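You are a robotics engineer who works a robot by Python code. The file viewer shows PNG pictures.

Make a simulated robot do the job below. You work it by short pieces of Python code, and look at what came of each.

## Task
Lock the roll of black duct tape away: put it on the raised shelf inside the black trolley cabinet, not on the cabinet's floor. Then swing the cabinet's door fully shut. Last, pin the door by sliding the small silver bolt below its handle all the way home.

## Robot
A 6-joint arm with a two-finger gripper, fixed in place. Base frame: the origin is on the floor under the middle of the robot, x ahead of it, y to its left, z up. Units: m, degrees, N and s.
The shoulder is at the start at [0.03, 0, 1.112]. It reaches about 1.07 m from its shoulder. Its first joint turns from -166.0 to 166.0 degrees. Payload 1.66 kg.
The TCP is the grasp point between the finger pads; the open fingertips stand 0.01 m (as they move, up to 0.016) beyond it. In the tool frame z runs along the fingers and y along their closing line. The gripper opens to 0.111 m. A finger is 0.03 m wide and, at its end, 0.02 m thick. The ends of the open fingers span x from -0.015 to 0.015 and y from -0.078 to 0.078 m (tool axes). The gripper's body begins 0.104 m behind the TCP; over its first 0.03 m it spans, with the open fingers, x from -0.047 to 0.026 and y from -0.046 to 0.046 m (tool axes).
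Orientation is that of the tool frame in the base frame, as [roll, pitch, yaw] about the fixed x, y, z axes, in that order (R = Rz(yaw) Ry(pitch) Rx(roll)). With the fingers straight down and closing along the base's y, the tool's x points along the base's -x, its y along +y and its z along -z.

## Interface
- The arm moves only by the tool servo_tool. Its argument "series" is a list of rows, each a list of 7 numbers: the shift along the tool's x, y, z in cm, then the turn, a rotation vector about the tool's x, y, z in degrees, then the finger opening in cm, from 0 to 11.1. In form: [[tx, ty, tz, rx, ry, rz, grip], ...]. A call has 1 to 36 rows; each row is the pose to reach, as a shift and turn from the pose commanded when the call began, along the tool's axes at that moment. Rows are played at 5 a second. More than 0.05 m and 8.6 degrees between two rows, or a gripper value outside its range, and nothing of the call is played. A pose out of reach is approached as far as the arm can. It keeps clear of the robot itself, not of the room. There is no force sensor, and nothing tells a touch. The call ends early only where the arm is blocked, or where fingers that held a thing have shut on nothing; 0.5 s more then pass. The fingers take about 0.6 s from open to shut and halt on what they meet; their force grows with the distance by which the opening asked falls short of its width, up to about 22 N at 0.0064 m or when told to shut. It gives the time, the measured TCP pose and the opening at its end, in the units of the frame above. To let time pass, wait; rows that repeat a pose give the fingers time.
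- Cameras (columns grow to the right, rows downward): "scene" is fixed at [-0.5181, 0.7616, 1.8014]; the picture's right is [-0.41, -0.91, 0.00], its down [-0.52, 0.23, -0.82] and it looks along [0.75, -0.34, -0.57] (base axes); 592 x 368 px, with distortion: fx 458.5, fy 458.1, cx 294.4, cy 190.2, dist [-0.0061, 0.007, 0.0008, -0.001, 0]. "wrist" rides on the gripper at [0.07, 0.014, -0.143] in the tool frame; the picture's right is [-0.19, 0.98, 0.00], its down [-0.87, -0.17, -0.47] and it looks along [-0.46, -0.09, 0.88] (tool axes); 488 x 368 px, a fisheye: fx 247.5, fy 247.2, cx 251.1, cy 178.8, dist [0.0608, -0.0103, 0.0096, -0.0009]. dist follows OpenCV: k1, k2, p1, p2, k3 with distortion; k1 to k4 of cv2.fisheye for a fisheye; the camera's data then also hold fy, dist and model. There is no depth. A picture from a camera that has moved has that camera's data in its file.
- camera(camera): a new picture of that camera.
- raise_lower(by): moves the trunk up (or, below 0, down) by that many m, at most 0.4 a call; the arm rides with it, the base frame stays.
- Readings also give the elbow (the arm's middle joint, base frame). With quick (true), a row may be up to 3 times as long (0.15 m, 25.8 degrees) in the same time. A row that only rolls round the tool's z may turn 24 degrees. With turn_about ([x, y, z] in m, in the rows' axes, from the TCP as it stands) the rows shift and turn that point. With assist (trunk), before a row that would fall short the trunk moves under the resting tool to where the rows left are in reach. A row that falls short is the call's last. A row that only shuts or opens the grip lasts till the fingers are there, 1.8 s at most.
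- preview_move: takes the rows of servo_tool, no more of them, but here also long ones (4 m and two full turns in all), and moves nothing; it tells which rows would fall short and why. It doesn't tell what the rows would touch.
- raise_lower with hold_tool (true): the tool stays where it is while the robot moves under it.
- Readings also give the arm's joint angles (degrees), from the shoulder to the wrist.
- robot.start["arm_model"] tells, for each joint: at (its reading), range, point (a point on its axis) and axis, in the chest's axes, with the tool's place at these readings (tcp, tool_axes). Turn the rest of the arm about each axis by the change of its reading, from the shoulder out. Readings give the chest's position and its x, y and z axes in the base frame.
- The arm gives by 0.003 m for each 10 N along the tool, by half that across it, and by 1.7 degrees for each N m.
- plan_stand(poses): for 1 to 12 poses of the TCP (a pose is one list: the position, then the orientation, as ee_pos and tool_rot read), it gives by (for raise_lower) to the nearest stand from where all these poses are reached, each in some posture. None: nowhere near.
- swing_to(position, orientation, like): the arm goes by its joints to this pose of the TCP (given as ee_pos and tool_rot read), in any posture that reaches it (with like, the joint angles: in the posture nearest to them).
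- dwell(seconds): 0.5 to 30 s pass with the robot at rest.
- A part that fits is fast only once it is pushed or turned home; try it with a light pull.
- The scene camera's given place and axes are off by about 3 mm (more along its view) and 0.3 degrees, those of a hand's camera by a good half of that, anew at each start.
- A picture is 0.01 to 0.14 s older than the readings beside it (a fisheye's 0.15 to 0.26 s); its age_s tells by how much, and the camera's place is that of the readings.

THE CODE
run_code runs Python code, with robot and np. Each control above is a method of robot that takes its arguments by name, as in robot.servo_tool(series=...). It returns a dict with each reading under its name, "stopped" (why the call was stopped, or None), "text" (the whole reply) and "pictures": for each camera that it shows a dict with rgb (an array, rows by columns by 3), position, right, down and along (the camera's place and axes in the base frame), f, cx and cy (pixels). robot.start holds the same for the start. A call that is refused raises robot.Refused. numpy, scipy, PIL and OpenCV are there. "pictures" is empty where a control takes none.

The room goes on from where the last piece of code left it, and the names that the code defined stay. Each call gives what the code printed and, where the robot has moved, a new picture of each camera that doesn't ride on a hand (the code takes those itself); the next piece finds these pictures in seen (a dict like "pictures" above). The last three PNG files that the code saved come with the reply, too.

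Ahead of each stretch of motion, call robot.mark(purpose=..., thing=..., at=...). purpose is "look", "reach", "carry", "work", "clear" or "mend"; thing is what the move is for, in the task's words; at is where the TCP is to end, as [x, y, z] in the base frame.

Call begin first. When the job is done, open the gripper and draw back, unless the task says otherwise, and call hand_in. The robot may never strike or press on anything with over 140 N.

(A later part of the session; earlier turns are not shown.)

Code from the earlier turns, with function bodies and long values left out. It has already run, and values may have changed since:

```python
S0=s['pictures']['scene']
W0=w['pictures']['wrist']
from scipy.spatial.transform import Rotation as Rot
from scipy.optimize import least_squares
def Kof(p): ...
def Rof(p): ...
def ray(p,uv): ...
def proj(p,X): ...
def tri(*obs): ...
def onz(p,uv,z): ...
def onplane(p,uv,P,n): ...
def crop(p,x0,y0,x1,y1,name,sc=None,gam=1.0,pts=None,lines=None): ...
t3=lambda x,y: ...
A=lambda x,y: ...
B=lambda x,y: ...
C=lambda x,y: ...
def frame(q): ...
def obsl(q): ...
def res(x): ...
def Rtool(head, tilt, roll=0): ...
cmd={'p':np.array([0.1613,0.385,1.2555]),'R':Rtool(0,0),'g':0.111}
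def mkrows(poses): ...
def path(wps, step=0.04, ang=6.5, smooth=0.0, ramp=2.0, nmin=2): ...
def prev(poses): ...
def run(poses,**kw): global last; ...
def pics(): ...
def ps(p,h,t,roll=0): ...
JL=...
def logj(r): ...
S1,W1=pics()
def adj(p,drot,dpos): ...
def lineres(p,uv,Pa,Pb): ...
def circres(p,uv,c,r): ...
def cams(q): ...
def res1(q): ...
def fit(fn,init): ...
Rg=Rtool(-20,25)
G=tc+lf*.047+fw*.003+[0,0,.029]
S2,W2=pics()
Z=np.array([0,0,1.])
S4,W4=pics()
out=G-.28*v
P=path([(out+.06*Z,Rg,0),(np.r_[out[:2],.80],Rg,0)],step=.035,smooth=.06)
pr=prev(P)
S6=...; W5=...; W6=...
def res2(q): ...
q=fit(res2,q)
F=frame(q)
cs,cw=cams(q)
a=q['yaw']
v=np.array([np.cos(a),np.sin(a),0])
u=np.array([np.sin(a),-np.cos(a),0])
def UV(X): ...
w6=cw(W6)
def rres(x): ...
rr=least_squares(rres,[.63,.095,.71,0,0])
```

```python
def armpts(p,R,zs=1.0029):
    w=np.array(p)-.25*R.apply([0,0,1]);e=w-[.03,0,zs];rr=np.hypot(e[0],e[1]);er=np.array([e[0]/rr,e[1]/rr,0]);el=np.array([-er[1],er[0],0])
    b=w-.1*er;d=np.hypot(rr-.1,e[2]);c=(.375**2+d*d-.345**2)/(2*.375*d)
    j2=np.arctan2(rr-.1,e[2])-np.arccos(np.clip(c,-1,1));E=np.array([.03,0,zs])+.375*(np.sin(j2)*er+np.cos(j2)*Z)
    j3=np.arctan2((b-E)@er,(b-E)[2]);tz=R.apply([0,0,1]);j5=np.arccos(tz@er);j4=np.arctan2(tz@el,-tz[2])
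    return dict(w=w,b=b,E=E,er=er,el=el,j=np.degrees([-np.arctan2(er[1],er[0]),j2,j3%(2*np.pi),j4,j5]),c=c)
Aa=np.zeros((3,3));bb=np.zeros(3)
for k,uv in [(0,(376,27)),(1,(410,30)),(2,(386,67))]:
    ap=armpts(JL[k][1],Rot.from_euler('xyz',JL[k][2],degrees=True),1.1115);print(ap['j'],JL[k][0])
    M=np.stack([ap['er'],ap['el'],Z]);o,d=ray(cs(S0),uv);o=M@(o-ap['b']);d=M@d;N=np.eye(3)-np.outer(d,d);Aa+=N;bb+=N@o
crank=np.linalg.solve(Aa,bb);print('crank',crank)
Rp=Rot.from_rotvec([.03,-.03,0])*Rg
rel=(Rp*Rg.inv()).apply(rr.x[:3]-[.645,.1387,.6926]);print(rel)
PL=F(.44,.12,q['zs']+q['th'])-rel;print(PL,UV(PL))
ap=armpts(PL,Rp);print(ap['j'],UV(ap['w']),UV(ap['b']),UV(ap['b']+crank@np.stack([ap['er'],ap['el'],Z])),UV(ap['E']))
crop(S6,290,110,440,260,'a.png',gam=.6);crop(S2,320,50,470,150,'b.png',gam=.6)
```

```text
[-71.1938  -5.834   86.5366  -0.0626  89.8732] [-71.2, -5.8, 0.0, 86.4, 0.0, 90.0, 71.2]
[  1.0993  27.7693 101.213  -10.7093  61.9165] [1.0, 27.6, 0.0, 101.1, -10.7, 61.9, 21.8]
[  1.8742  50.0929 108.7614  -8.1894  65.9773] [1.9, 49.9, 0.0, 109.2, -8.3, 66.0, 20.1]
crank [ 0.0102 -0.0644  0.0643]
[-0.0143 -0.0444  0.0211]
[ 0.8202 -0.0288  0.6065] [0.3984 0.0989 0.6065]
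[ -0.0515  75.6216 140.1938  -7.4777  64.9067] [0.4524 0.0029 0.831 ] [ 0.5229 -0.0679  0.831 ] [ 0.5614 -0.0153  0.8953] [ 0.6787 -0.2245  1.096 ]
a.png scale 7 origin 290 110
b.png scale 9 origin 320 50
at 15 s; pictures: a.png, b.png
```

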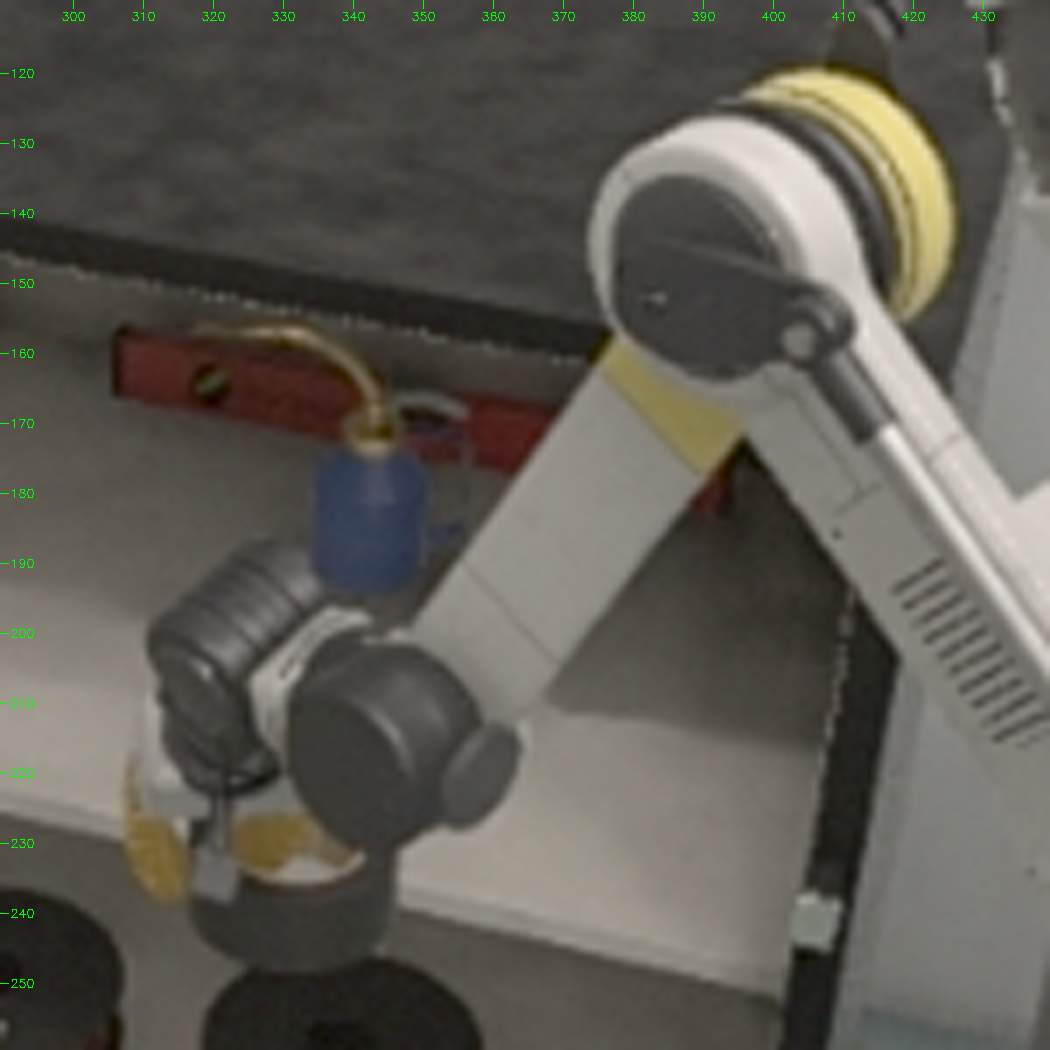

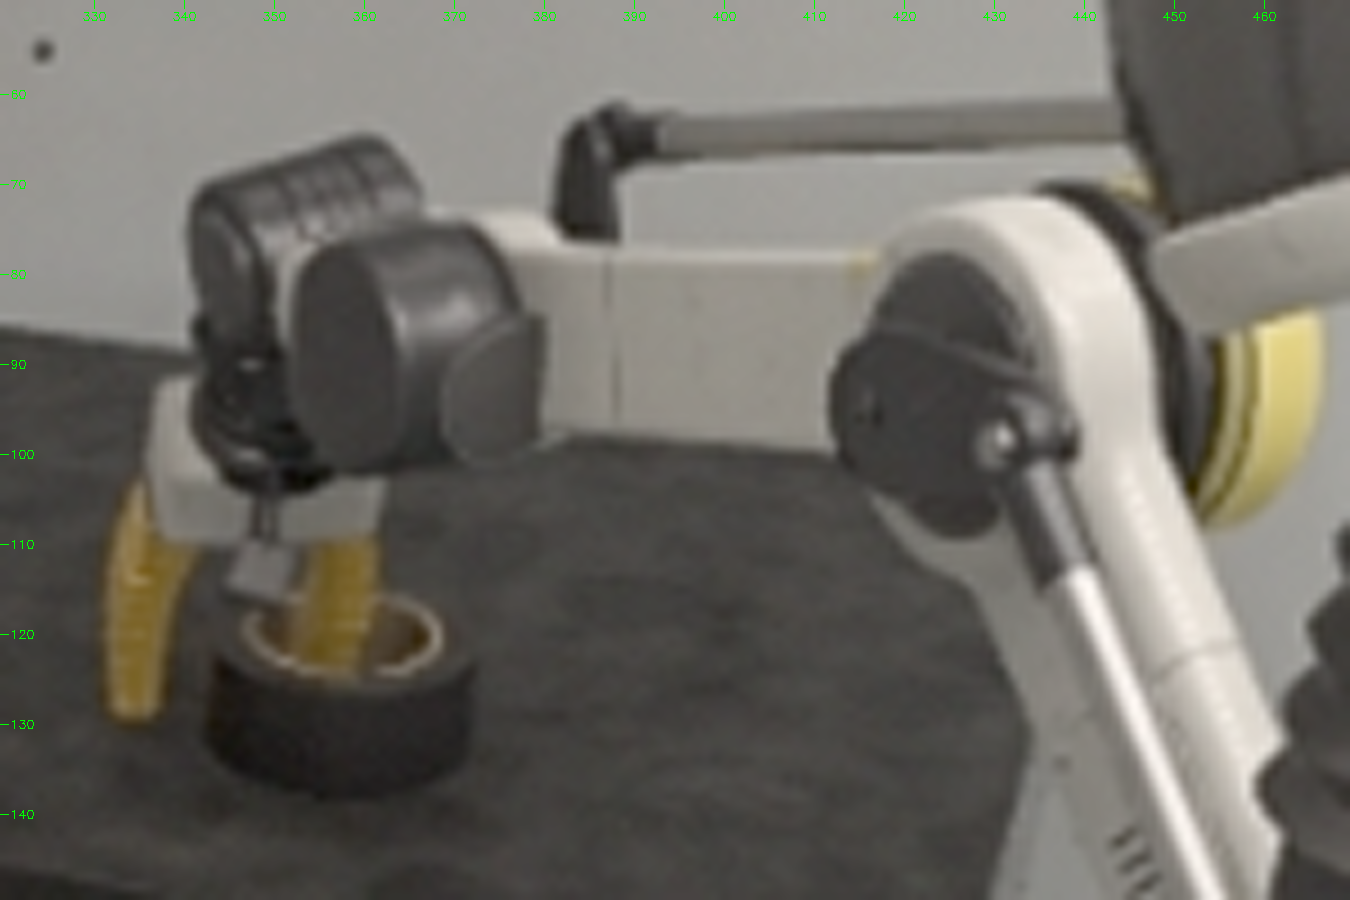

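```python
crop(S1,380,10,450,60,'a.png',gam=.6);crop(S6,380,90,450,140,'b.png',gam=.6)
def crk(L):
    Aa=np.zeros((3,3));bb=np.zeros(3);rs=[]
    for k,key,uv,zs in L:
        ap=armpts(np.array(JL[k][1])+[0,0,zs-1.1115],Rot.from_euler('xyz',JL[k][2],degrees=True),zs)
        M=np.stack([ap['er'],ap['el'],Z]);o,d=ray(cs(S0),uv);o=M@(o-ap[key]);d=M@d;N=np.eye(3)-np.outer(d,d);Aa+=N;bb+=N@o;rs.append((N,o))
    x=np.linalg.solve(Aa,bb);return x,[np.linalg.norm(N@(x-o)).round(4) for N,o in rs]
print(crk([(0,'b',(376.2,26.2),1.1115),(2,'b',(387.5,63.5),1.1115),(0,'E',t3(1668,102),1.1115)]))
```

```text
a.png scale 20 origin 380 10
b.png scale 20 origin 380 90
(array([ 0.0098, -0.0642,  0.0703]), [np.float64(0.0019), np.float64(0.0006), np.float64(0.0018)])
at 15 s; pictures: a.png, b.png
```

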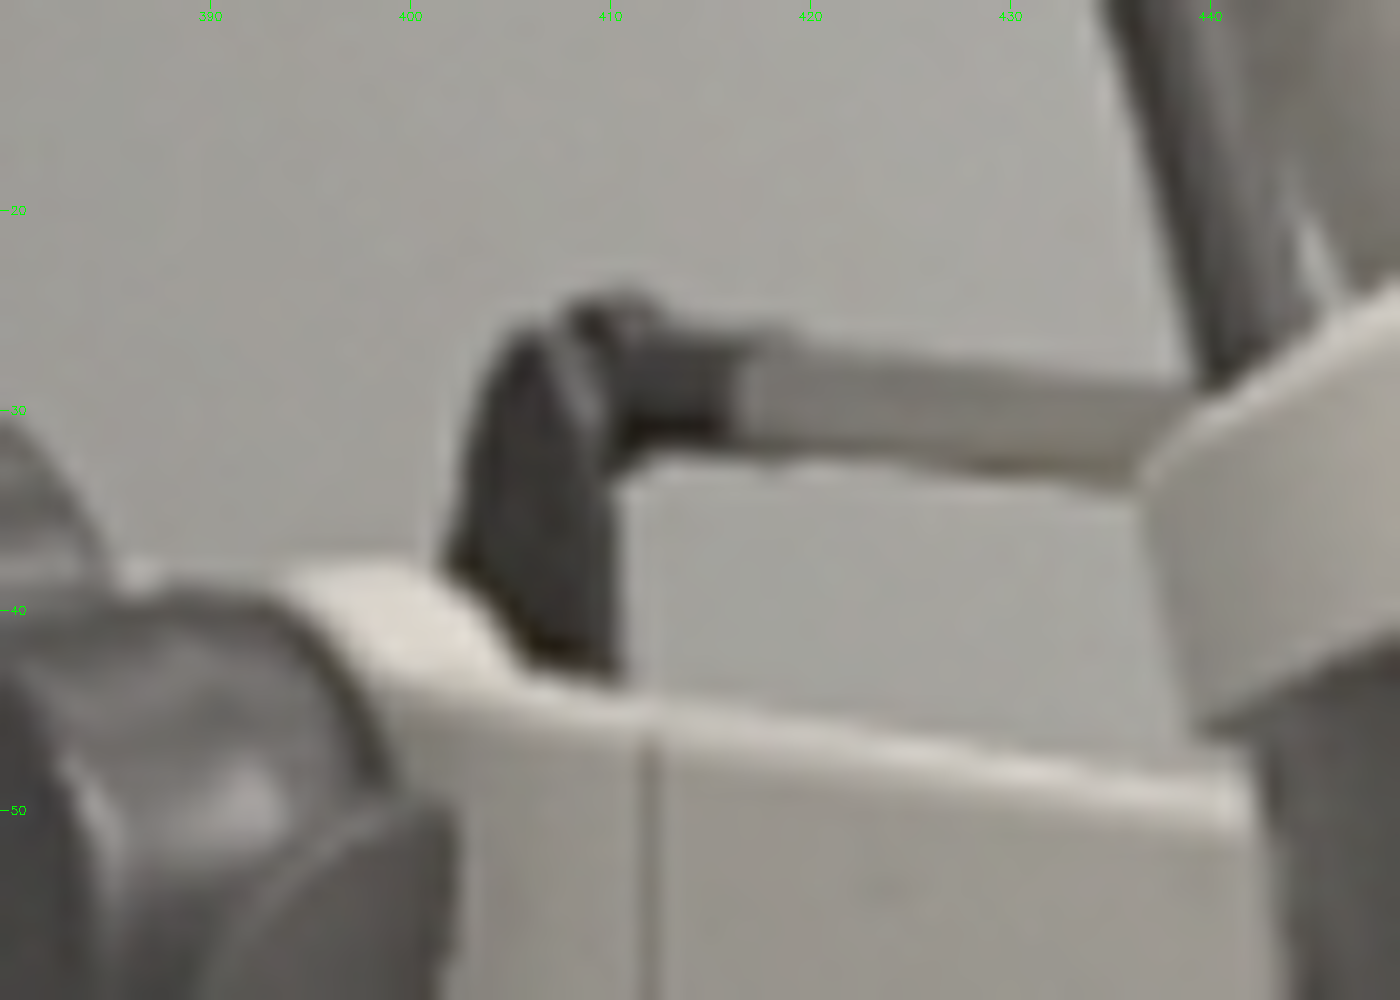

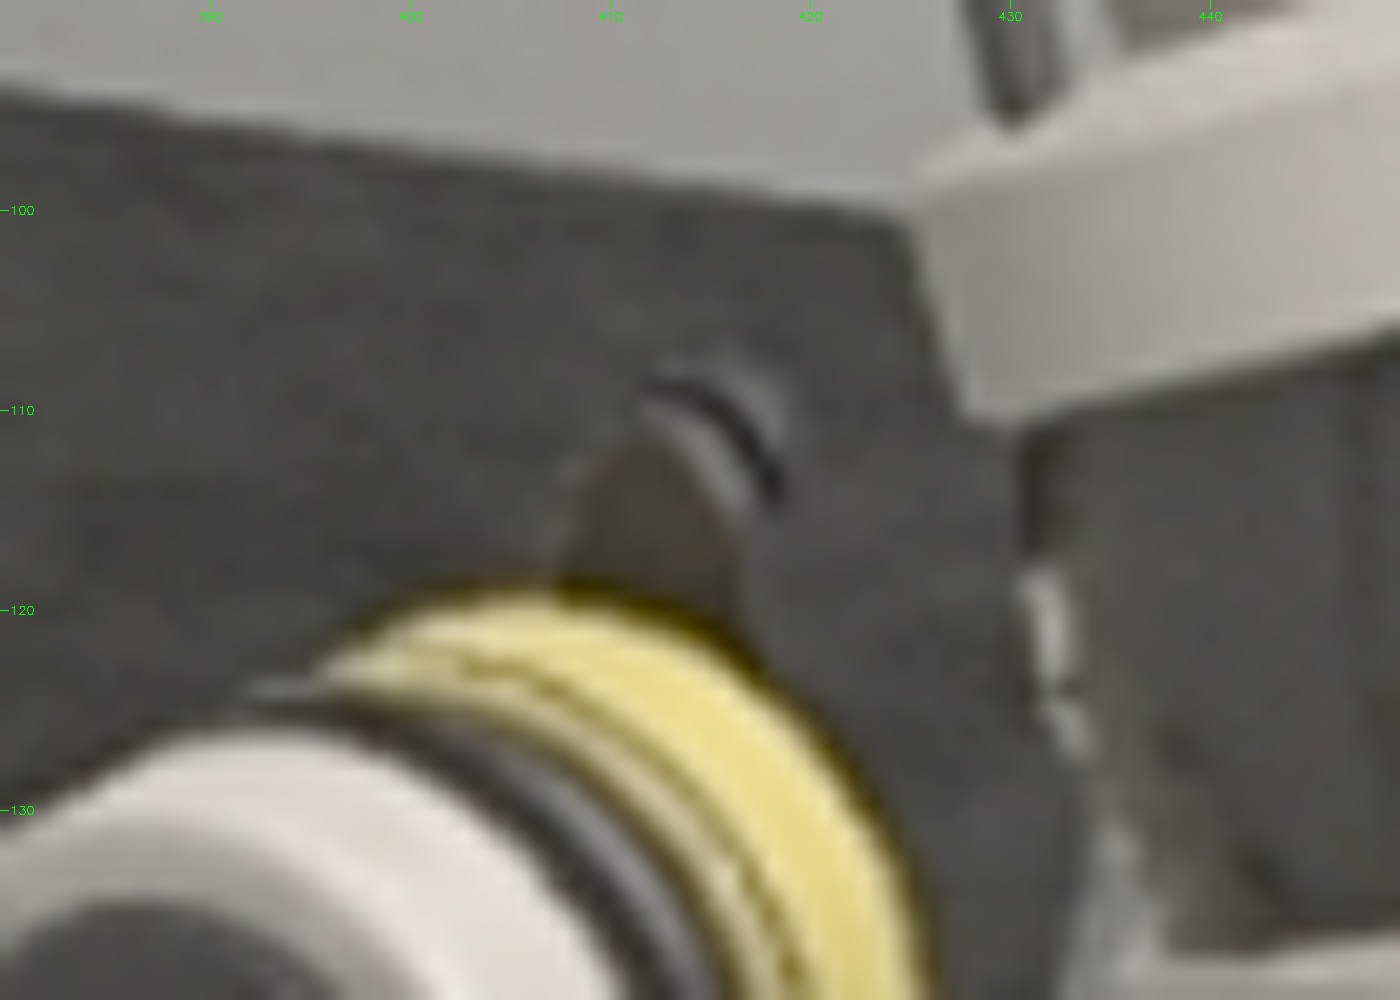

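```python
crank=np.array([.01,-.065,.07])
def clear(p,R,zs=1.0029,door=False):
    ap=armpts(p,R,zs);M=np.stack([ap['er'],ap['el'],Z]);o={}
    def dist(X):
        U,V,z=UV(X);du=max(0,U-.73,-.03-U)
        if door: return np.linalg.norm([du,max(0,-.022-V),max(0,z-q['zt'])])
        return min(np.linalg.norm([du,max(0,-V),max(0,q['zi']-z,z-q['zt'])]),np.linalg.norm([max(0,.70-U,U-.73),max(0,-V),max(0,z-q['zt'])]))
    o['rod']=min(dist(X+crank@M) for X in np.linspace(ap['b'],ap['E'],30))-.012
    o['fore']=min(dist(X-.03*ap['el']) for X in np.linspace(ap['b'],ap['E'],30))-.045
    o['wrist']=dist(ap['w'])-.055
    return {k:round(float(x),3) for k,x in o.items()},ap['j'].round(0)
PL=F(.44,.11,q['zs']+q['th'])-rel;print(PL)
P=path([(PL+.035*Z-.10*v,Rp,0),(PL+.022*Z,Rp,0),(PL,Rp,0)],step=.025,smooth=.015,ramp=3)
for p,R,g in P: print(UV(p),clear(p,R))
pr=prev(P)
if 'every row' in pr['text'] and min(min(clear(p,R)[0].values()) for p,R,g in P)>.012:
    robot.mark(purpose='carry',thing='roll of black duct tape',at=PL.tolist())
    r=run(P);S7,W7=pics()
    crop(W7,0,0,488,368,'w.png',sc=3,gam=.7);crop(S7,290,140,420,250,'a.png',gam=.6)
```

```text
[ 0.8131 -0.0217  0.6065]
[ 0.4032 -0.1393  0.69  ] ({'rod': 0.206, 'fore': 0.212, 'wrist': 0.183}, array([-18.,  53., 155., -16.,  71.]))
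[ 0.4027 -0.1283  0.6858] ({'rod': 0.197, 'fore': 0.203, 'wrist': 0.173}, array([-17.,  54., 155., -16.,  70.]))
[ 0.4021 -0.11    0.6789] ({'rod': 0.182, 'fore': 0.19, 'wrist': 0.157}, array([-16.,  55., 154., -15.,  69.]))
[ 0.4013 -0.088   0.6706] ({'rod': 0.164, 'fore': 0.174, 'wrist': 0.138}, array([-14.,  57., 154., -14.,  69.]))
[ 0.4005 -0.066   0.6623] ({'rod': 0.145, 'fore': 0.158, 'wrist': 0.121}, array([-12.,  59., 153., -13.,  68.]))
[ 0.3996 -0.044   0.6539] ({'rod': 0.127, 'fore': 0.143, 'wrist': 0.105}, array([-10.,  61., 152., -12.,  67.]))
[ 0.3988 -0.0219  0.6456] ({'rod': 0.109, 'fore': 0.129, 'wrist': 0.091}, array([ -8.,  63., 151., -11.,  66.]))
[0.3984 0.0009 0.64  ] ({'rod': 0.091, 'fore': 0.113, 'wrist': 0.077}, array([ -6.,  65., 149., -10.,  66.]))
[0.3984 0.0242 0.6369] ({'rod': 0.072, 'fore': 0.097, 'wrist': 0.064}, array([ -5.,  67., 147., -10.,  66.]))
[0.3984 0.0475 0.6339] ({'rod': 0.054, 'fore': 0.081, 'wrist': 0.054}, array([ -3.,  69., 145.,  -9.,  65.]))
[0.3984 0.0709 0.6308] ({'rod': 0.038, 'fore': 0.066, 'wrist': 0.049}, array([ -2.,  70., 142.,  -8.,  65.]))
[0.3984 0.0872 0.622 ] ({'rod': 0.03, 'fore': 0.059, 'wrist': 0.055}, array([ -1.,  73., 141.,  -8.,  65.]))
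[0.3984 0.0889 0.6104] ({'rod': 0.034, 'fore': 0.063, 'wrist': 0.066}, array([ -1.,  74., 141.,  -8.,  65.]))
[0.3984 0.0889 0.6065] ({'rod': 0.036, 'fore': 0.065, 'wrist': 0.07}, array([ -1.,  75., 141.,  -8.,  65.]))
14 rows: every row is in reach
time: 18.5
ee_pos: [0.8111, -0.0196, 0.6066]
tool_rot: [178.0, 25.8, 159.2]
width: 0.0142
joint angles: [-0.8, 74.6, 0.0, 141.3, -8.1, 65.2, 22.9]
elbow: [0.3923, 0.0033, 1.1031]
joints allow a turn about the tool's z of: [150.0, -190.0]
trunk travel left (down, up): [0.0, 0.59]
chest position: [0.0005, 0.0, 1.0029]
chest axes: [[1.0, 0.0, -0.0001], [0.0, 1.0, 0.0], [0.0001, 0.0, 1.0]]
stopped None err mm [-1.9758  2.1062  0.0915] deg [-0.3052  0.3385  0.0585]
w.png scale 3 origin 0 0
a.png scale 10 origin 290 140
at 18 s; pictures: scene, w.png, a.png
```

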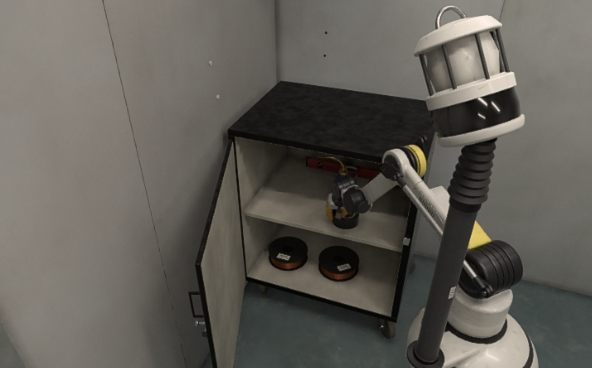

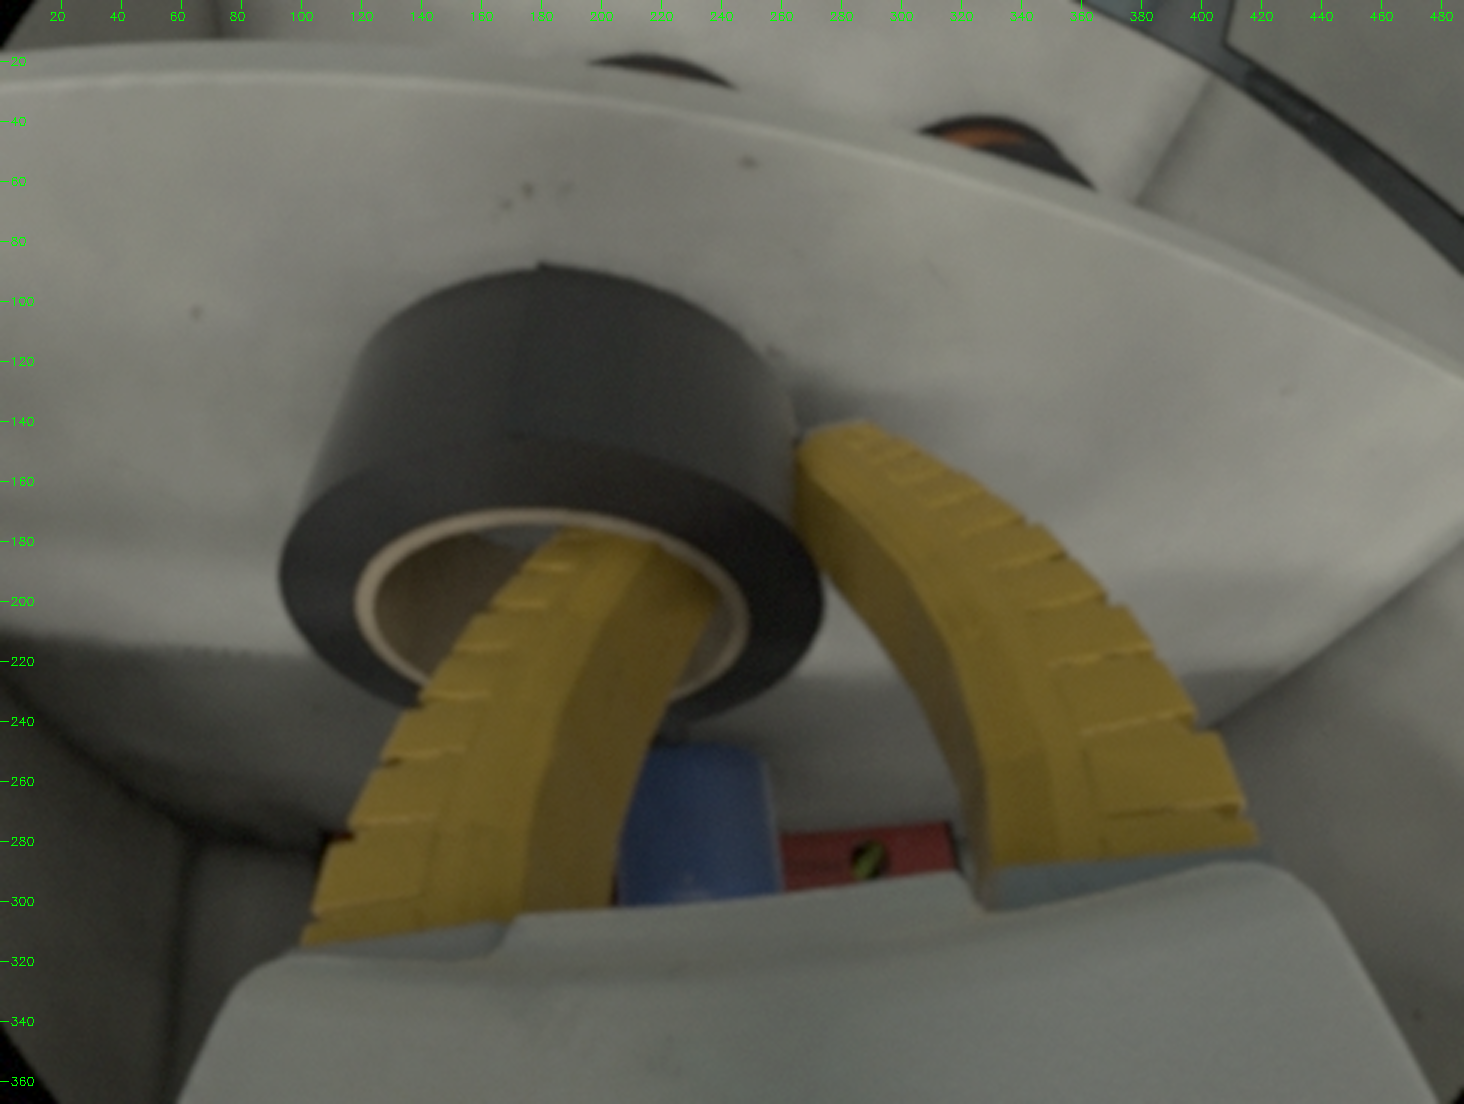

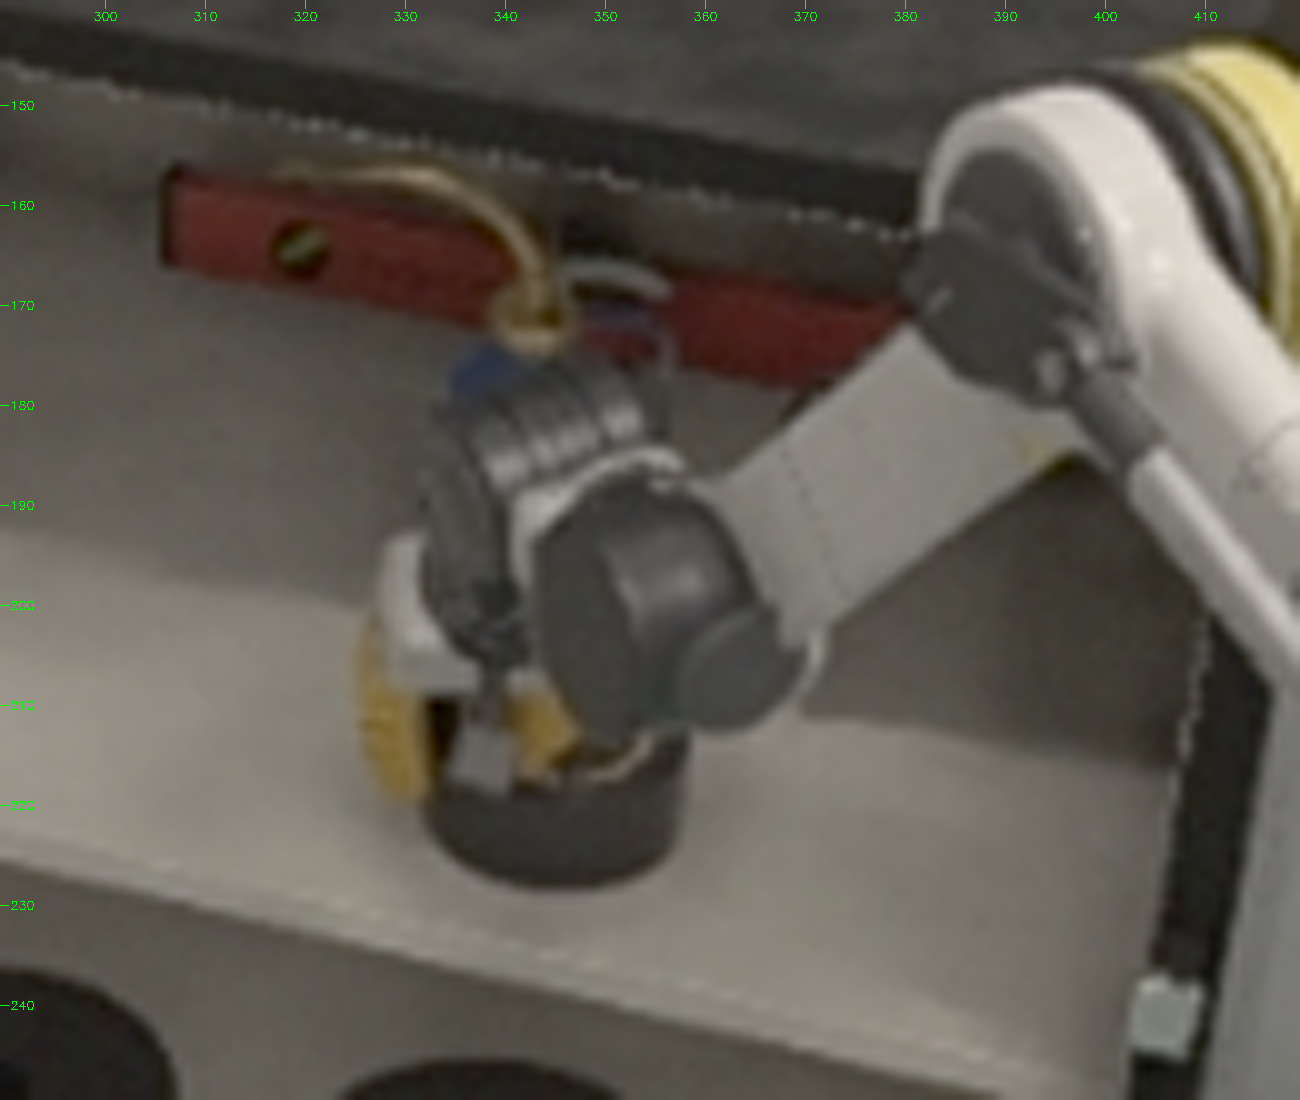

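```python
def res3(q):
    F=frame(q);cs,cw=cams(q);w7=cw(W7)
    a,b=F(0,q['ds'],q['zs']),F(.7,q['ds'],q['zs'])
    return np.r_[res2(q),[lineres(w7,t3(*uv),a,b) for uv in [(30,86),(300,76),(600,103),(900,165),(1200,258),(1440,372)]],[lineres(w7,t3(*uv),a,F(0,.5,q['zs'])) for uv in [(1440,556),(1250,706)]]]
q3=fit(res3,q)
```

```text
ox=1.0264±0.0024, oy=0.3231±0.0021, yaw=-0.7814±0.0019, W=0.6980±0.0020, zf=0.2014±0.0033, zs=0.5807±0.0019, zt=0.9867±0.0019, zi=0.9560±0.0021, ds=0.0189±0.0012, l=0.0305±0.0022, r=0.0260±0.0013, f=-0.0015±0.0014, b=0.5429±0.0027, tx=0.8215±0.0017, ty=-0.1037±0.0018, th=0.0493±0.0009, ro=0.0578±0.0006, rc=0.0420±0.0003, ri=0.0373±0.0005, sa=-0.1304±0.0955, sb=-0.2385±0.0970, sc=0.0092±0.1223, sx=0.0006±0.0028, sy=0.0003±0.0027, sz=0.0007±0.0026, wa=0.1262±0.0761, wb=0.0777±0.0840, wc=-0.0154±0.0670, wx=-0.0012±0.0016, wy=0.0016±0.0015, wz=-0.0022±0.0015
[ 0.1 -0.  -0.3 -0.2  0.3  0.9  0.3  0.6 -0.3  0.2  0.3 -0.4 -0.5  0.  -0.4  0.3 -0.7  0.6 -0.3 -0.2  0.3  0.6  0.3  0.1 -0.8  0.2 -0.2 -0.4  0.3
  0.5  1.1 -2.1 -0.8 -0.3 -0.4  2.   0.7 -0.1  0.5  0.2  0.9 -0.4  0.3  0.3 -0.2  0.7 -0.7  0.1  0.2 -0.1 -0.4 -0.3 -0.6  0.   0.1  0.1  0.2  0.5
  0.3 -0.1 -0.5  0.7 -0.9  0.7 -0.4 -0.1 -0.3  0.2  1.2 -1.  -1.9  0.2  0.1  0.  -0.1  0.3  0.  -0.8 -0.3 -0.8 -1.2  0.2  0.1  0.7 -0.3  0.3  0.4
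 -0.1 -1.3  0.7  0.3 -0.1  0.6 -0.  -0.5  1.1 -0.1  1.2 -1.1]
at 18 s; pictures: none, as the robot has not moved
```

```python
q=q3;F=frame(q);cs,cw=cams(q);a=q['yaw'];v=np.array([np.cos(a),np.sin(a),0]);u=np.array([np.sin(a),-np.cos(a),0])
def ddir(th): t=np.radians(th);return np.cos(t)*u-np.sin(t)*v, -np.sin(t)*u-np.cos(t)*v   # along door, outward normal
def dres(d):
    e,n=ddir(d['th']);D=lambda s,t,z:F(d['hu'],d['hv'],z)+s*e+t*n
    s=cs(S0);w0=cw(W0);L=d['L'];zb=d['zb'];zt=d['zt']
    R=[proj(w0,D(L,0,zb))[0]-C(992,78),proj(s,D(L,0,zt))[0]-(200.3,264.3),proj(s,D(L,d['t'],zt))[0]-(194.8,263.5),
       proj(cw(W7),D(0,0,zb))[0]-t3(1224,44),proj(cw(W6),D(0,0,zb))[0]-t3(1080,240),proj(cw(W5),D(0,0,zb))[0]-t3(1040,188),proj(cw(W5),D(0,0,zt))[0]-t3(1449,958)]
    R.append([lineres(cw(W5),t3(1062,10),D(0,0,zb),D(L,0,zb)),lineres(cw(W6),t3(1118,10),D(0,0,zb),D(L,0,zb)),lineres(s,(216.7,367),D(L,0,0),D(L,0,1)),lineres(s,(232.5,367),D(0,0,zb),D(L,0,zb)),
              lineres(w0,C(1133,221),D(L,0,0),D(L,0,1)),lineres(w0,C(1112,661),D(0,0,zt),D(L,0,zt)),lineres(w0,C(1026,798),D(0,0,zt),D(L,0,zt)),lineres(s,A(86,350),D(0,0,zt),D(L,0,zt))])
    return np.concatenate(R)
dd=fit(dres,dict(hu=-.01,hv=-.01,th=70,L=.71,zb=.19,zt=.955,t=.018))
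e,n=ddir(dd['th']);H=F(dd['hu'],dd['hv'],0)
print('free edge',H+dd['L']*e)
print('wall',[UV(onz(cw(W0),t3(*uv),0)) for uv in [(1275,2),(1005,385),(1115,210)]],onz(cw(W0),t3(1115,210),0))
for nm,uv in [('h top',(189,292.5)),('h bot',(193.5,316)),('knob',(196.3,322.7)),('lug',(202,333.5))]:
    for s_ in (.6,.66):
        X=onplane(cs(S0),uv,H+s_*e,e);print(nm,s_,(X-H)@n,X[2])
print('keeper',UV(tri((cs(S0),(403.5,237.3)),(cw(W5),(0,140)))[0]),UV(onplane(cs(S0),(406,241),F(.712,0,0),u)))
crop(W5,420,270,488,368,'a.png',gam=.6);crop(W1,380,0,488,110,'b.png',gam=.6)
```

```text
hu=-0.0031±0.0022, hv=-0.0202±0.0012, th=69.9892±0.1858, L=0.6860±0.0023, zb=0.1885±0.0031, zt=0.9543±0.0010, t=0.0141±0.0022
[-0.3  0.3 -0.2  0.1 -0.   0.9  0.1  0.8 -0.3 -0.8 -0.3 -0.3  0.2  0.3 -0.2 -0.6 -0.1  0.3 -0.7 -0.3 -0.1  0.4]
free edge [0.3912 0.6268 0.    ]
wall [array([ 0.0048, -1.6513,  0.    ]), array([-0.0356, -0.6675,  0.    ]), array([ 0.0109, -1.0771,  0.    ])] [0.254  1.0739 0.    ]
h top 0.6 0.07309367617694311 0.7545633802202572
h top 0.66 0.05250428385502232 0.8194182158754837
h bot 0.6 0.07302220108865824 0.64752812105436
h bot 0.66 0.05243723980551389 0.7190185187660101
knob 0.6 0.06811567442156352 0.6153220500525667
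knob 0.66 0.0478348891868981 0.6888090364060468
lug 0.6 0.05604287269577268 0.5617065570847526
lug 0.66 0.036510530784089376 0.6385173914257662
keeper [ 0.6972 -0.0464  0.7007] [ 0.712  -0.1303  0.7463]
a.png scale 11 origin 420 270
b.png scale 10 origin 380 0
at 18 s; pictures: a.png, b.png
```

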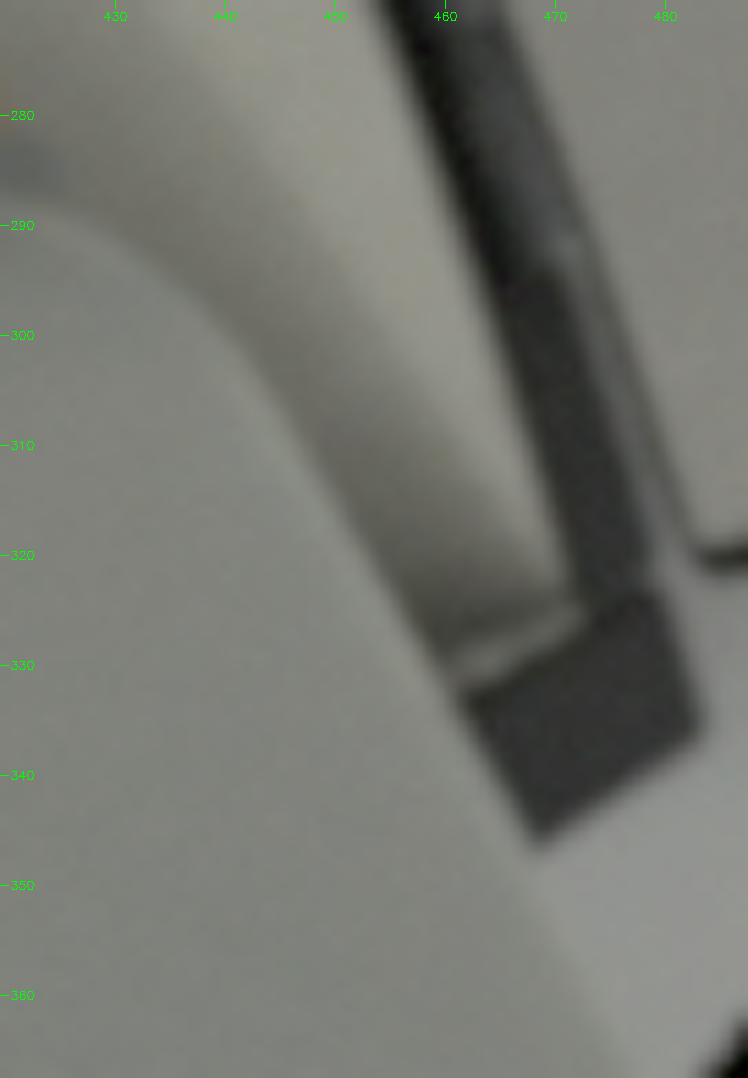

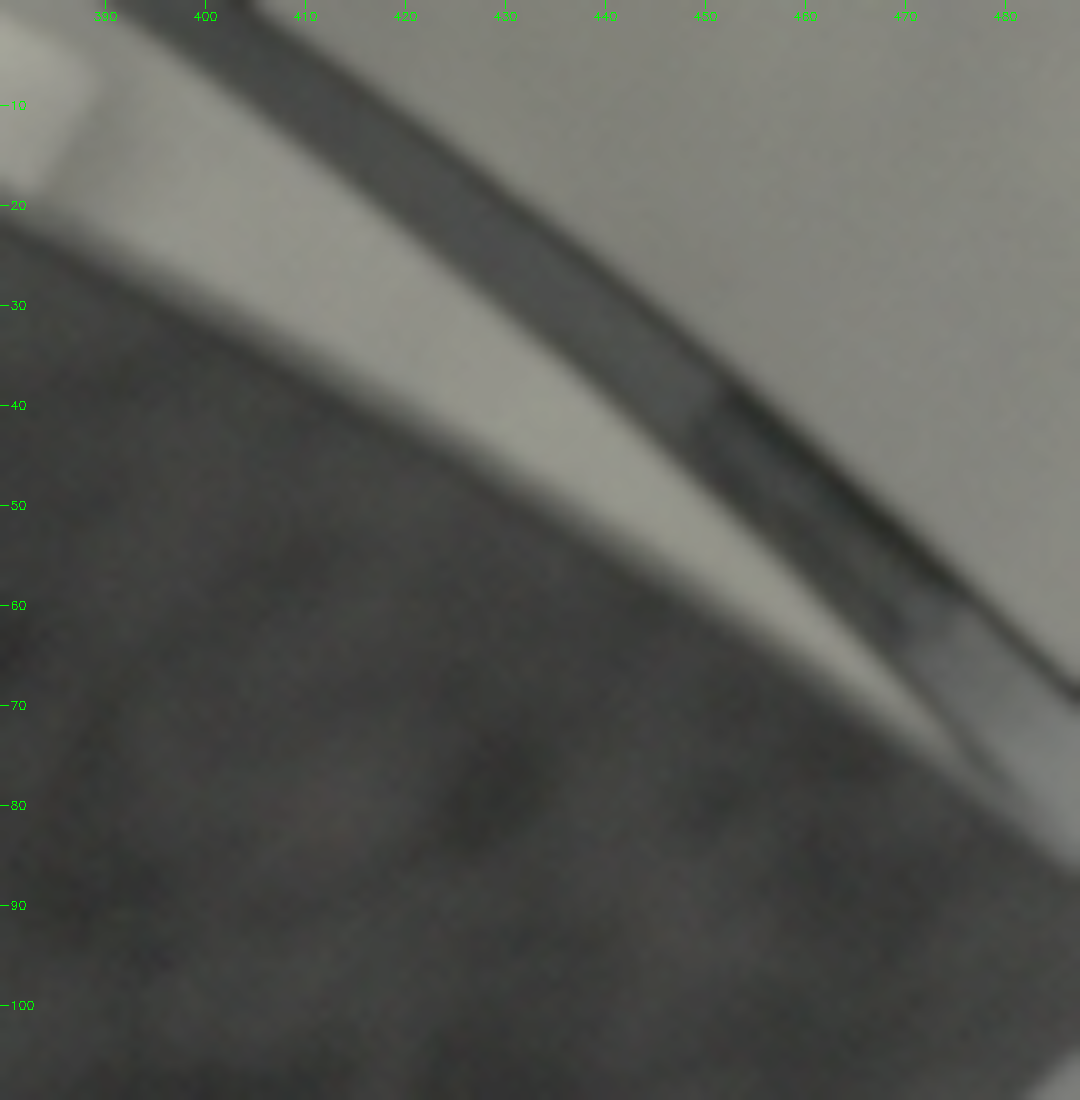

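```python
zp=Rp.apply([0,0,1])
O1=PL-.062*zp;O2=O1-.16*v+.035*Z
robot.mark(purpose='clear',thing='roll of black duct tape',at=O2.tolist())
r=run([(PL,Rp,.052)])
Dp=lambda th,s,t,z:H+s*ddir(th)[0]+t*ddir(th)[1]+z*Z
def lean(az,t): return Rot.from_euler('z',az,degrees=True)*Rot.from_euler('y',-t,degrees=True)*Rot.from_euler('z',-az,degrees=True)
Rd=lean(60,13)*Rtool(-95,0)
P=path([(O1,Rp,.052),(O2,Rp,.052)],step=.025,smooth=.012)
for p,R,g in P: print(UV(p),clear(p,R))
pr=prev(P)
if 'every row' in pr['text'] and r['width']>.045:
    r=run(P);S8,W8=pics()
    crop(W8,0,0,488,368,'w.png',sc=3,gam=.7)
    from scipy.spatial.transform import Slerp
    sl=lambda A_,B_,t:A_*Rot.from_rotvec((A_.inv()*B_).as_rotvec()*t)
    P=path([(Dp(70,.60,-.13,1.005),sl(Rp,Rd,.85),.02),(Dp(70,.61,.08,1.012),Rd,.02),(Dp(70,.61,.078,.915),Rd,.02)],step=.04,smooth=.03)
    for p,R,g in P: print(p,round((p-H)@n,3),clear(p,R))
    prev(P)
```

```text
time: 19.2
ee_pos: [0.8112, -0.0193, 0.6062]
tool_rot: [177.4, 25.9, 158.9]
width: 0.0526
joint angles: [-0.7, 74.6, 0.0, 141.4, -7.5, 65.1, 22.8]
elbow: [0.3922, 0.0061, 1.103]
joints allow a turn about the tool's z of: [150.0, -190.0]
trunk travel left (down, up): [0.0, 0.59]
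chest position: [0.0004, 0.0, 1.0029]
chest axes: [[1.0, 0.0, 0.0], [0.0, 1.0, 0.0], [0.0, 0.0, 1.0]]
stopped None err mm [-1.8758  2.4062 -0.3085] deg [0.1633 0.0519 0.0207]
[0.3964 0.089  0.6121] ({'rod': 0.033, 'fore': 0.062, 'wrist': 0.065}, array([ -1.,  74., 142.,  -8.,  65.]))
[0.4004 0.0818 0.6289] ({'rod': 0.031, 'fore': 0.059, 'wrist': 0.049}, array([ -1.,  71., 142.,  -8.,  65.]))
[0.4057 0.0723 0.6512] ({'rod': 0.029, 'fore': 0.056, 'wrist': 0.029}, array([ -1.,  67., 142.,  -8.,  65.]))
[0.4084 0.0535 0.6653] ({'rod': 0.044, 'fore': 0.064, 'wrist': 0.024}, array([ -2.,  64., 144.,  -8.,  65.]))
[0.4084 0.0292 0.6706] ({'rod': 0.066, 'fore': 0.081, 'wrist': 0.035}, array([ -4.,  62., 146.,  -9.,  65.]))
[0.4084 0.0048 0.6759] ({'rod': 0.087, 'fore': 0.098, 'wrist': 0.052}, array([ -6.,  60., 148., -10.,  66.]))
[ 0.4084 -0.0195  0.6812] ({'rod': 0.107, 'fore': 0.116, 'wrist': 0.071}, array([ -7.,  58., 149., -11.,  66.]))
[ 0.4084 -0.0438  0.6865] ({'rod': 0.128, 'fore': 0.135, 'wrist': 0.092}, array([ -9.,  56., 151., -12.,  66.]))
[ 0.4084 -0.0681  0.6919] ({'rod': 0.148, 'fore': 0.154, 'wrist': 0.114}, array([-11.,  54., 152., -12.,  67.]))
[ 0.4084 -0.0863  0.6958] ({'rod': 0.164, 'fore': 0.169, 'wrist': 0.131}, array([-13.,  53., 153., -13.,  67.]))
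[ 0.4084 -0.0924  0.6972] ({'rod': 0.169, 'fore': 0.173, 'wrist': 0.136}, array([-13.,  53., 153., -13.,  67.]))
11 rows: every row is in reach
time: 21.8
ee_pos: [0.6729, 0.1026, 0.6991]
tool_rot: [177.5, 26.0, 158.9]
width: 0.0526
joint angles: [-13.6, 52.4, 0.0, 153.4, -13.2, 67.3, 36.7]
elbow: [0.319, 0.0703, 1.2302]
joints allow a turn about the tool's z of: [130.0, -210.0]
trunk travel left (down, up): [0.0, 0.59]
chest position: [0.0003, 0.0001, 1.0029]
chest axes: [[1.0, 0.0, 0.0001], [0.0, 1.0, -0.0001], [-0.0001, 0.0001, 1.0]]
stopped None err mm [-0.2818  4.344   1.9206] deg [ 0.0434 -0.0091 -0.023 ]
w.png scale 3 origin 0 0
[0.6685 0.1051 0.7028] -0.358 ({'rod': 0.174, 'fore': 0.178, 'wrist': 0.142}, array([-14.,  52., 153., -13.,  68.]))
[0.6544 0.1255 0.7196] -0.345 ({'rod': 0.192, 'fore': 0.193, 'wrist': 0.161}, array([-16.,  49., 151., -14.,  70.]))
[0.6356 0.1527 0.7419] -0.328 ({'rod': 0.218, 'fore': 0.214, 'wrist': 0.187}, array([-19.,  45., 149., -14.,  72.]))
[0.6169 0.18   0.7643] -0.311 ({'rod': 0.245, 'fore': 0.235, 'wrist': 0.213}, array([-22.,  41., 146., -13.,  74.]))
[0.5981 0.2072 0.7867] -0.294 ({'rod': 0.273, 'fore': 0.258, 'wrist': 0.241}, array([-25.,  38., 143., -13.,  75.]))
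[0.5793 0.2344 0.8091] -0.278 ({'rod': 0.301, 'fore': 0.282, 'wrist': 0.27}, array([-28.,  35., 140., -12.,  77.]))
[0.5605 0.2617 0.8315] -0.261 ({'rod': 0.33, 'fore': 0.307, 'wrist': 0.301}, array([-31.,  32., 136., -11.,  78.]))
[0.5417 0.2889 0.8539] -0.244 ({'rod': 0.359, 'fore': 0.332, 'wrist': 0.331}, array([-34.,  30., 132., -10.,  79.]))
[0.523  0.3161 0.8762] -0.227 ({'rod': 0.389, 'fore': 0.359, 'wrist': 0.362}, array([-36.,  27., 129.,  -9.,  80.]))
[0.5042 0.3434 0.8986] -0.21 ({'rod': 0.418, 'fore': 0.386, 'wrist': 0.394}, array([-39.,  26., 125.,  -7.,  81.]))
[0.4854 0.3706 0.921 ] -0.193 ({'rod': 0.448, 'fore': 0.414, 'wrist': 0.426}, array([-42.,  24., 121.,  -6.,  81.]))
[0.4666 0.3979 0.9434] -0.176 ({'rod': 0.478, 'fore': 0.442, 'wrist': 0.458}, array([-44.,  23., 117.,  -5.,  81.]))
[0.4479 0.4251 0.9658] -0.159 ({'rod': 0.508, 'fore': 0.47, 'wrist': 0.49}, array([-47.,  22., 114.,  -3.,  81.]))
[0.4291 0.4523 0.9882] -0.143 ({'rod': 0.539, 'fore': 0.499, 'wrist': 0.522}, array([-49.,  21., 110.,  -2.,  80.]))
[0.4222 0.4869 1.0044] -0.114 ({'rod': 0.564, 'fore': 0.523, 'wrist': 0.55}, array([-52.,  23., 106.,  -1.,  80.]))
[0.4358 0.5242 1.0068] -0.074 ({'rod': 0.575, 'fore': 0.535, 'wrist': 0.563}, array([-53.,  29., 103.,  -1.,  79.]))
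[0.4508 0.5612 1.0082] -0.035 ({'rod': 0.584, 'fore': 0.535, 'wrist': 0.575}, array([-53.,  34., 100.,  -0.,  79.]))
[0.4657 0.5982 1.0095] 0.005 ({'rod': 0.573, 'fore': 0.527, 'wrist': 0.586}, array([-54.,  41.,  95.,   0.,  78.]))
[0.4807 0.6352 1.0108] 0.045 ({'rod': 0.559, 'fore': 0.517, 'wrist': 0.598}, array([-54.,  48.,  90.,   1.,  78.]))
[0.493  0.6656 0.9947] 0.078 ({'rod': 0.543, 'fore': 0.506, 'wrist': 0.601}, array([-55.,  56.,  86.,   1.,  77.]))
[0.4934 0.6666 0.9549] 0.079 ({'rod': 0.543, 'fore': 0.506, 'wrist': 0.587}, array([-55.,  56.,  92.,   1.,  77.]))
[0.4931 0.6661 0.925 ] 0.078 ({'rod': 0.542, 'fore': 0.505, 'wrist': 0.577}, array([-55.,  56.,  97.,   1.,  77.]))
[0.493  0.6659 0.915 ] 0.078 ({'rod': 0.541, 'fore': 0.504, 'wrist': 0.575}, array([-55.,  57.,  98.,   1.,  77.]))
23 rows: every row is in reach
at 22 s; pictures: scene, w.png
```

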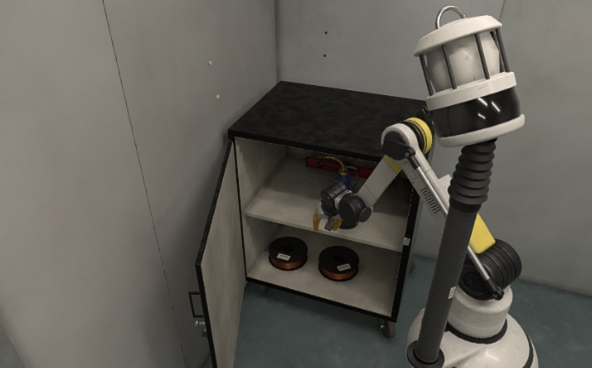

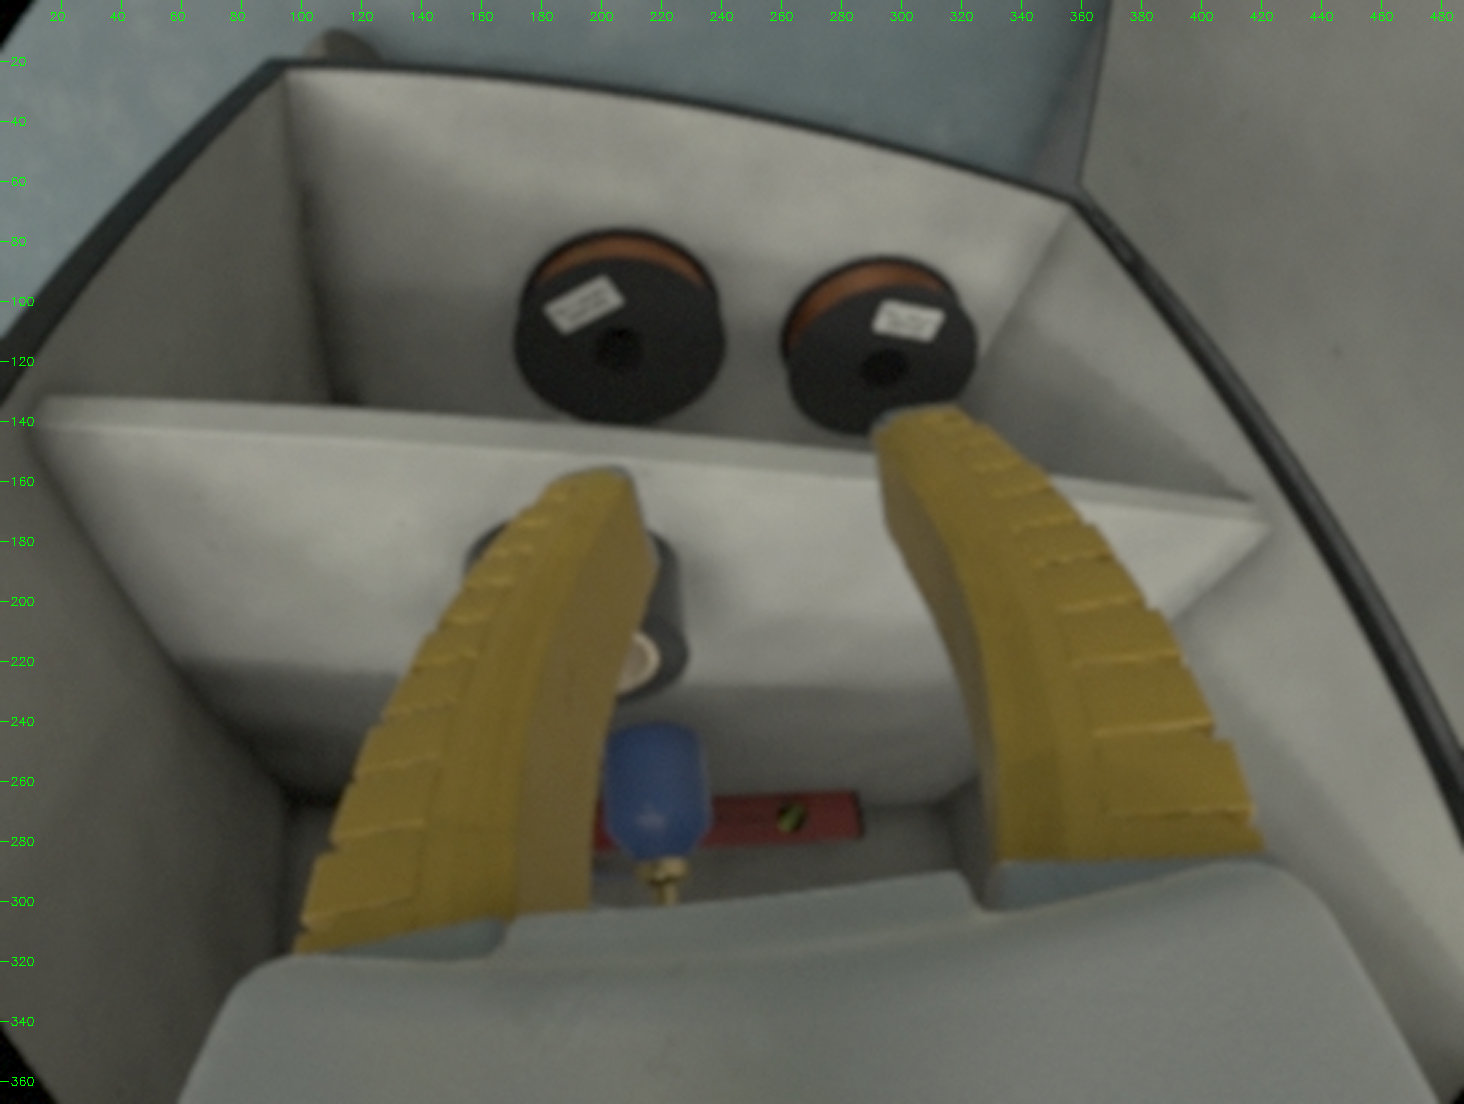

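```python
robot.mark(purpose='reach',thing="cabinet's door",at=P[-1][0].tolist())
r=run(P);S9,W9=pics()
crop(W9,0,0,488,368,'w.png',sc=3,gam=.7);crop(S9,130,120,430,368,'a.png',gam=.7)
```

```text
time: 26.8
ee_pos: [0.4927, 0.6677, 0.9166]
tool_rot: [174.3, -11.7, 85.5]
width: 0.0208
joint angles: [-55.0, 56.8, 0.0, 98.0, 1.0, 77.0, 149.9]
elbow: [0.2108, 0.2572, 1.2071]
joints allow a turn about the tool's z of: [20.0, -320.0]
trunk travel left (down, up): [0.0, 0.59]
chest position: [0.0005, 0.0001, 1.0029]
chest axes: [[1.0, 0.0, -0.0001], [0.0, 1.0, -0.0001], [0.0001, 0.0001, 1.0]]
stopped None err mm [-0.3254  1.8263  1.6   ] deg [-0.0732 -0.1193 -0.1004]
w.png scale 3 origin 0 0
a.png scale 4 origin 130 120
at 27 s; pictures: scene, w.png, a.png
```

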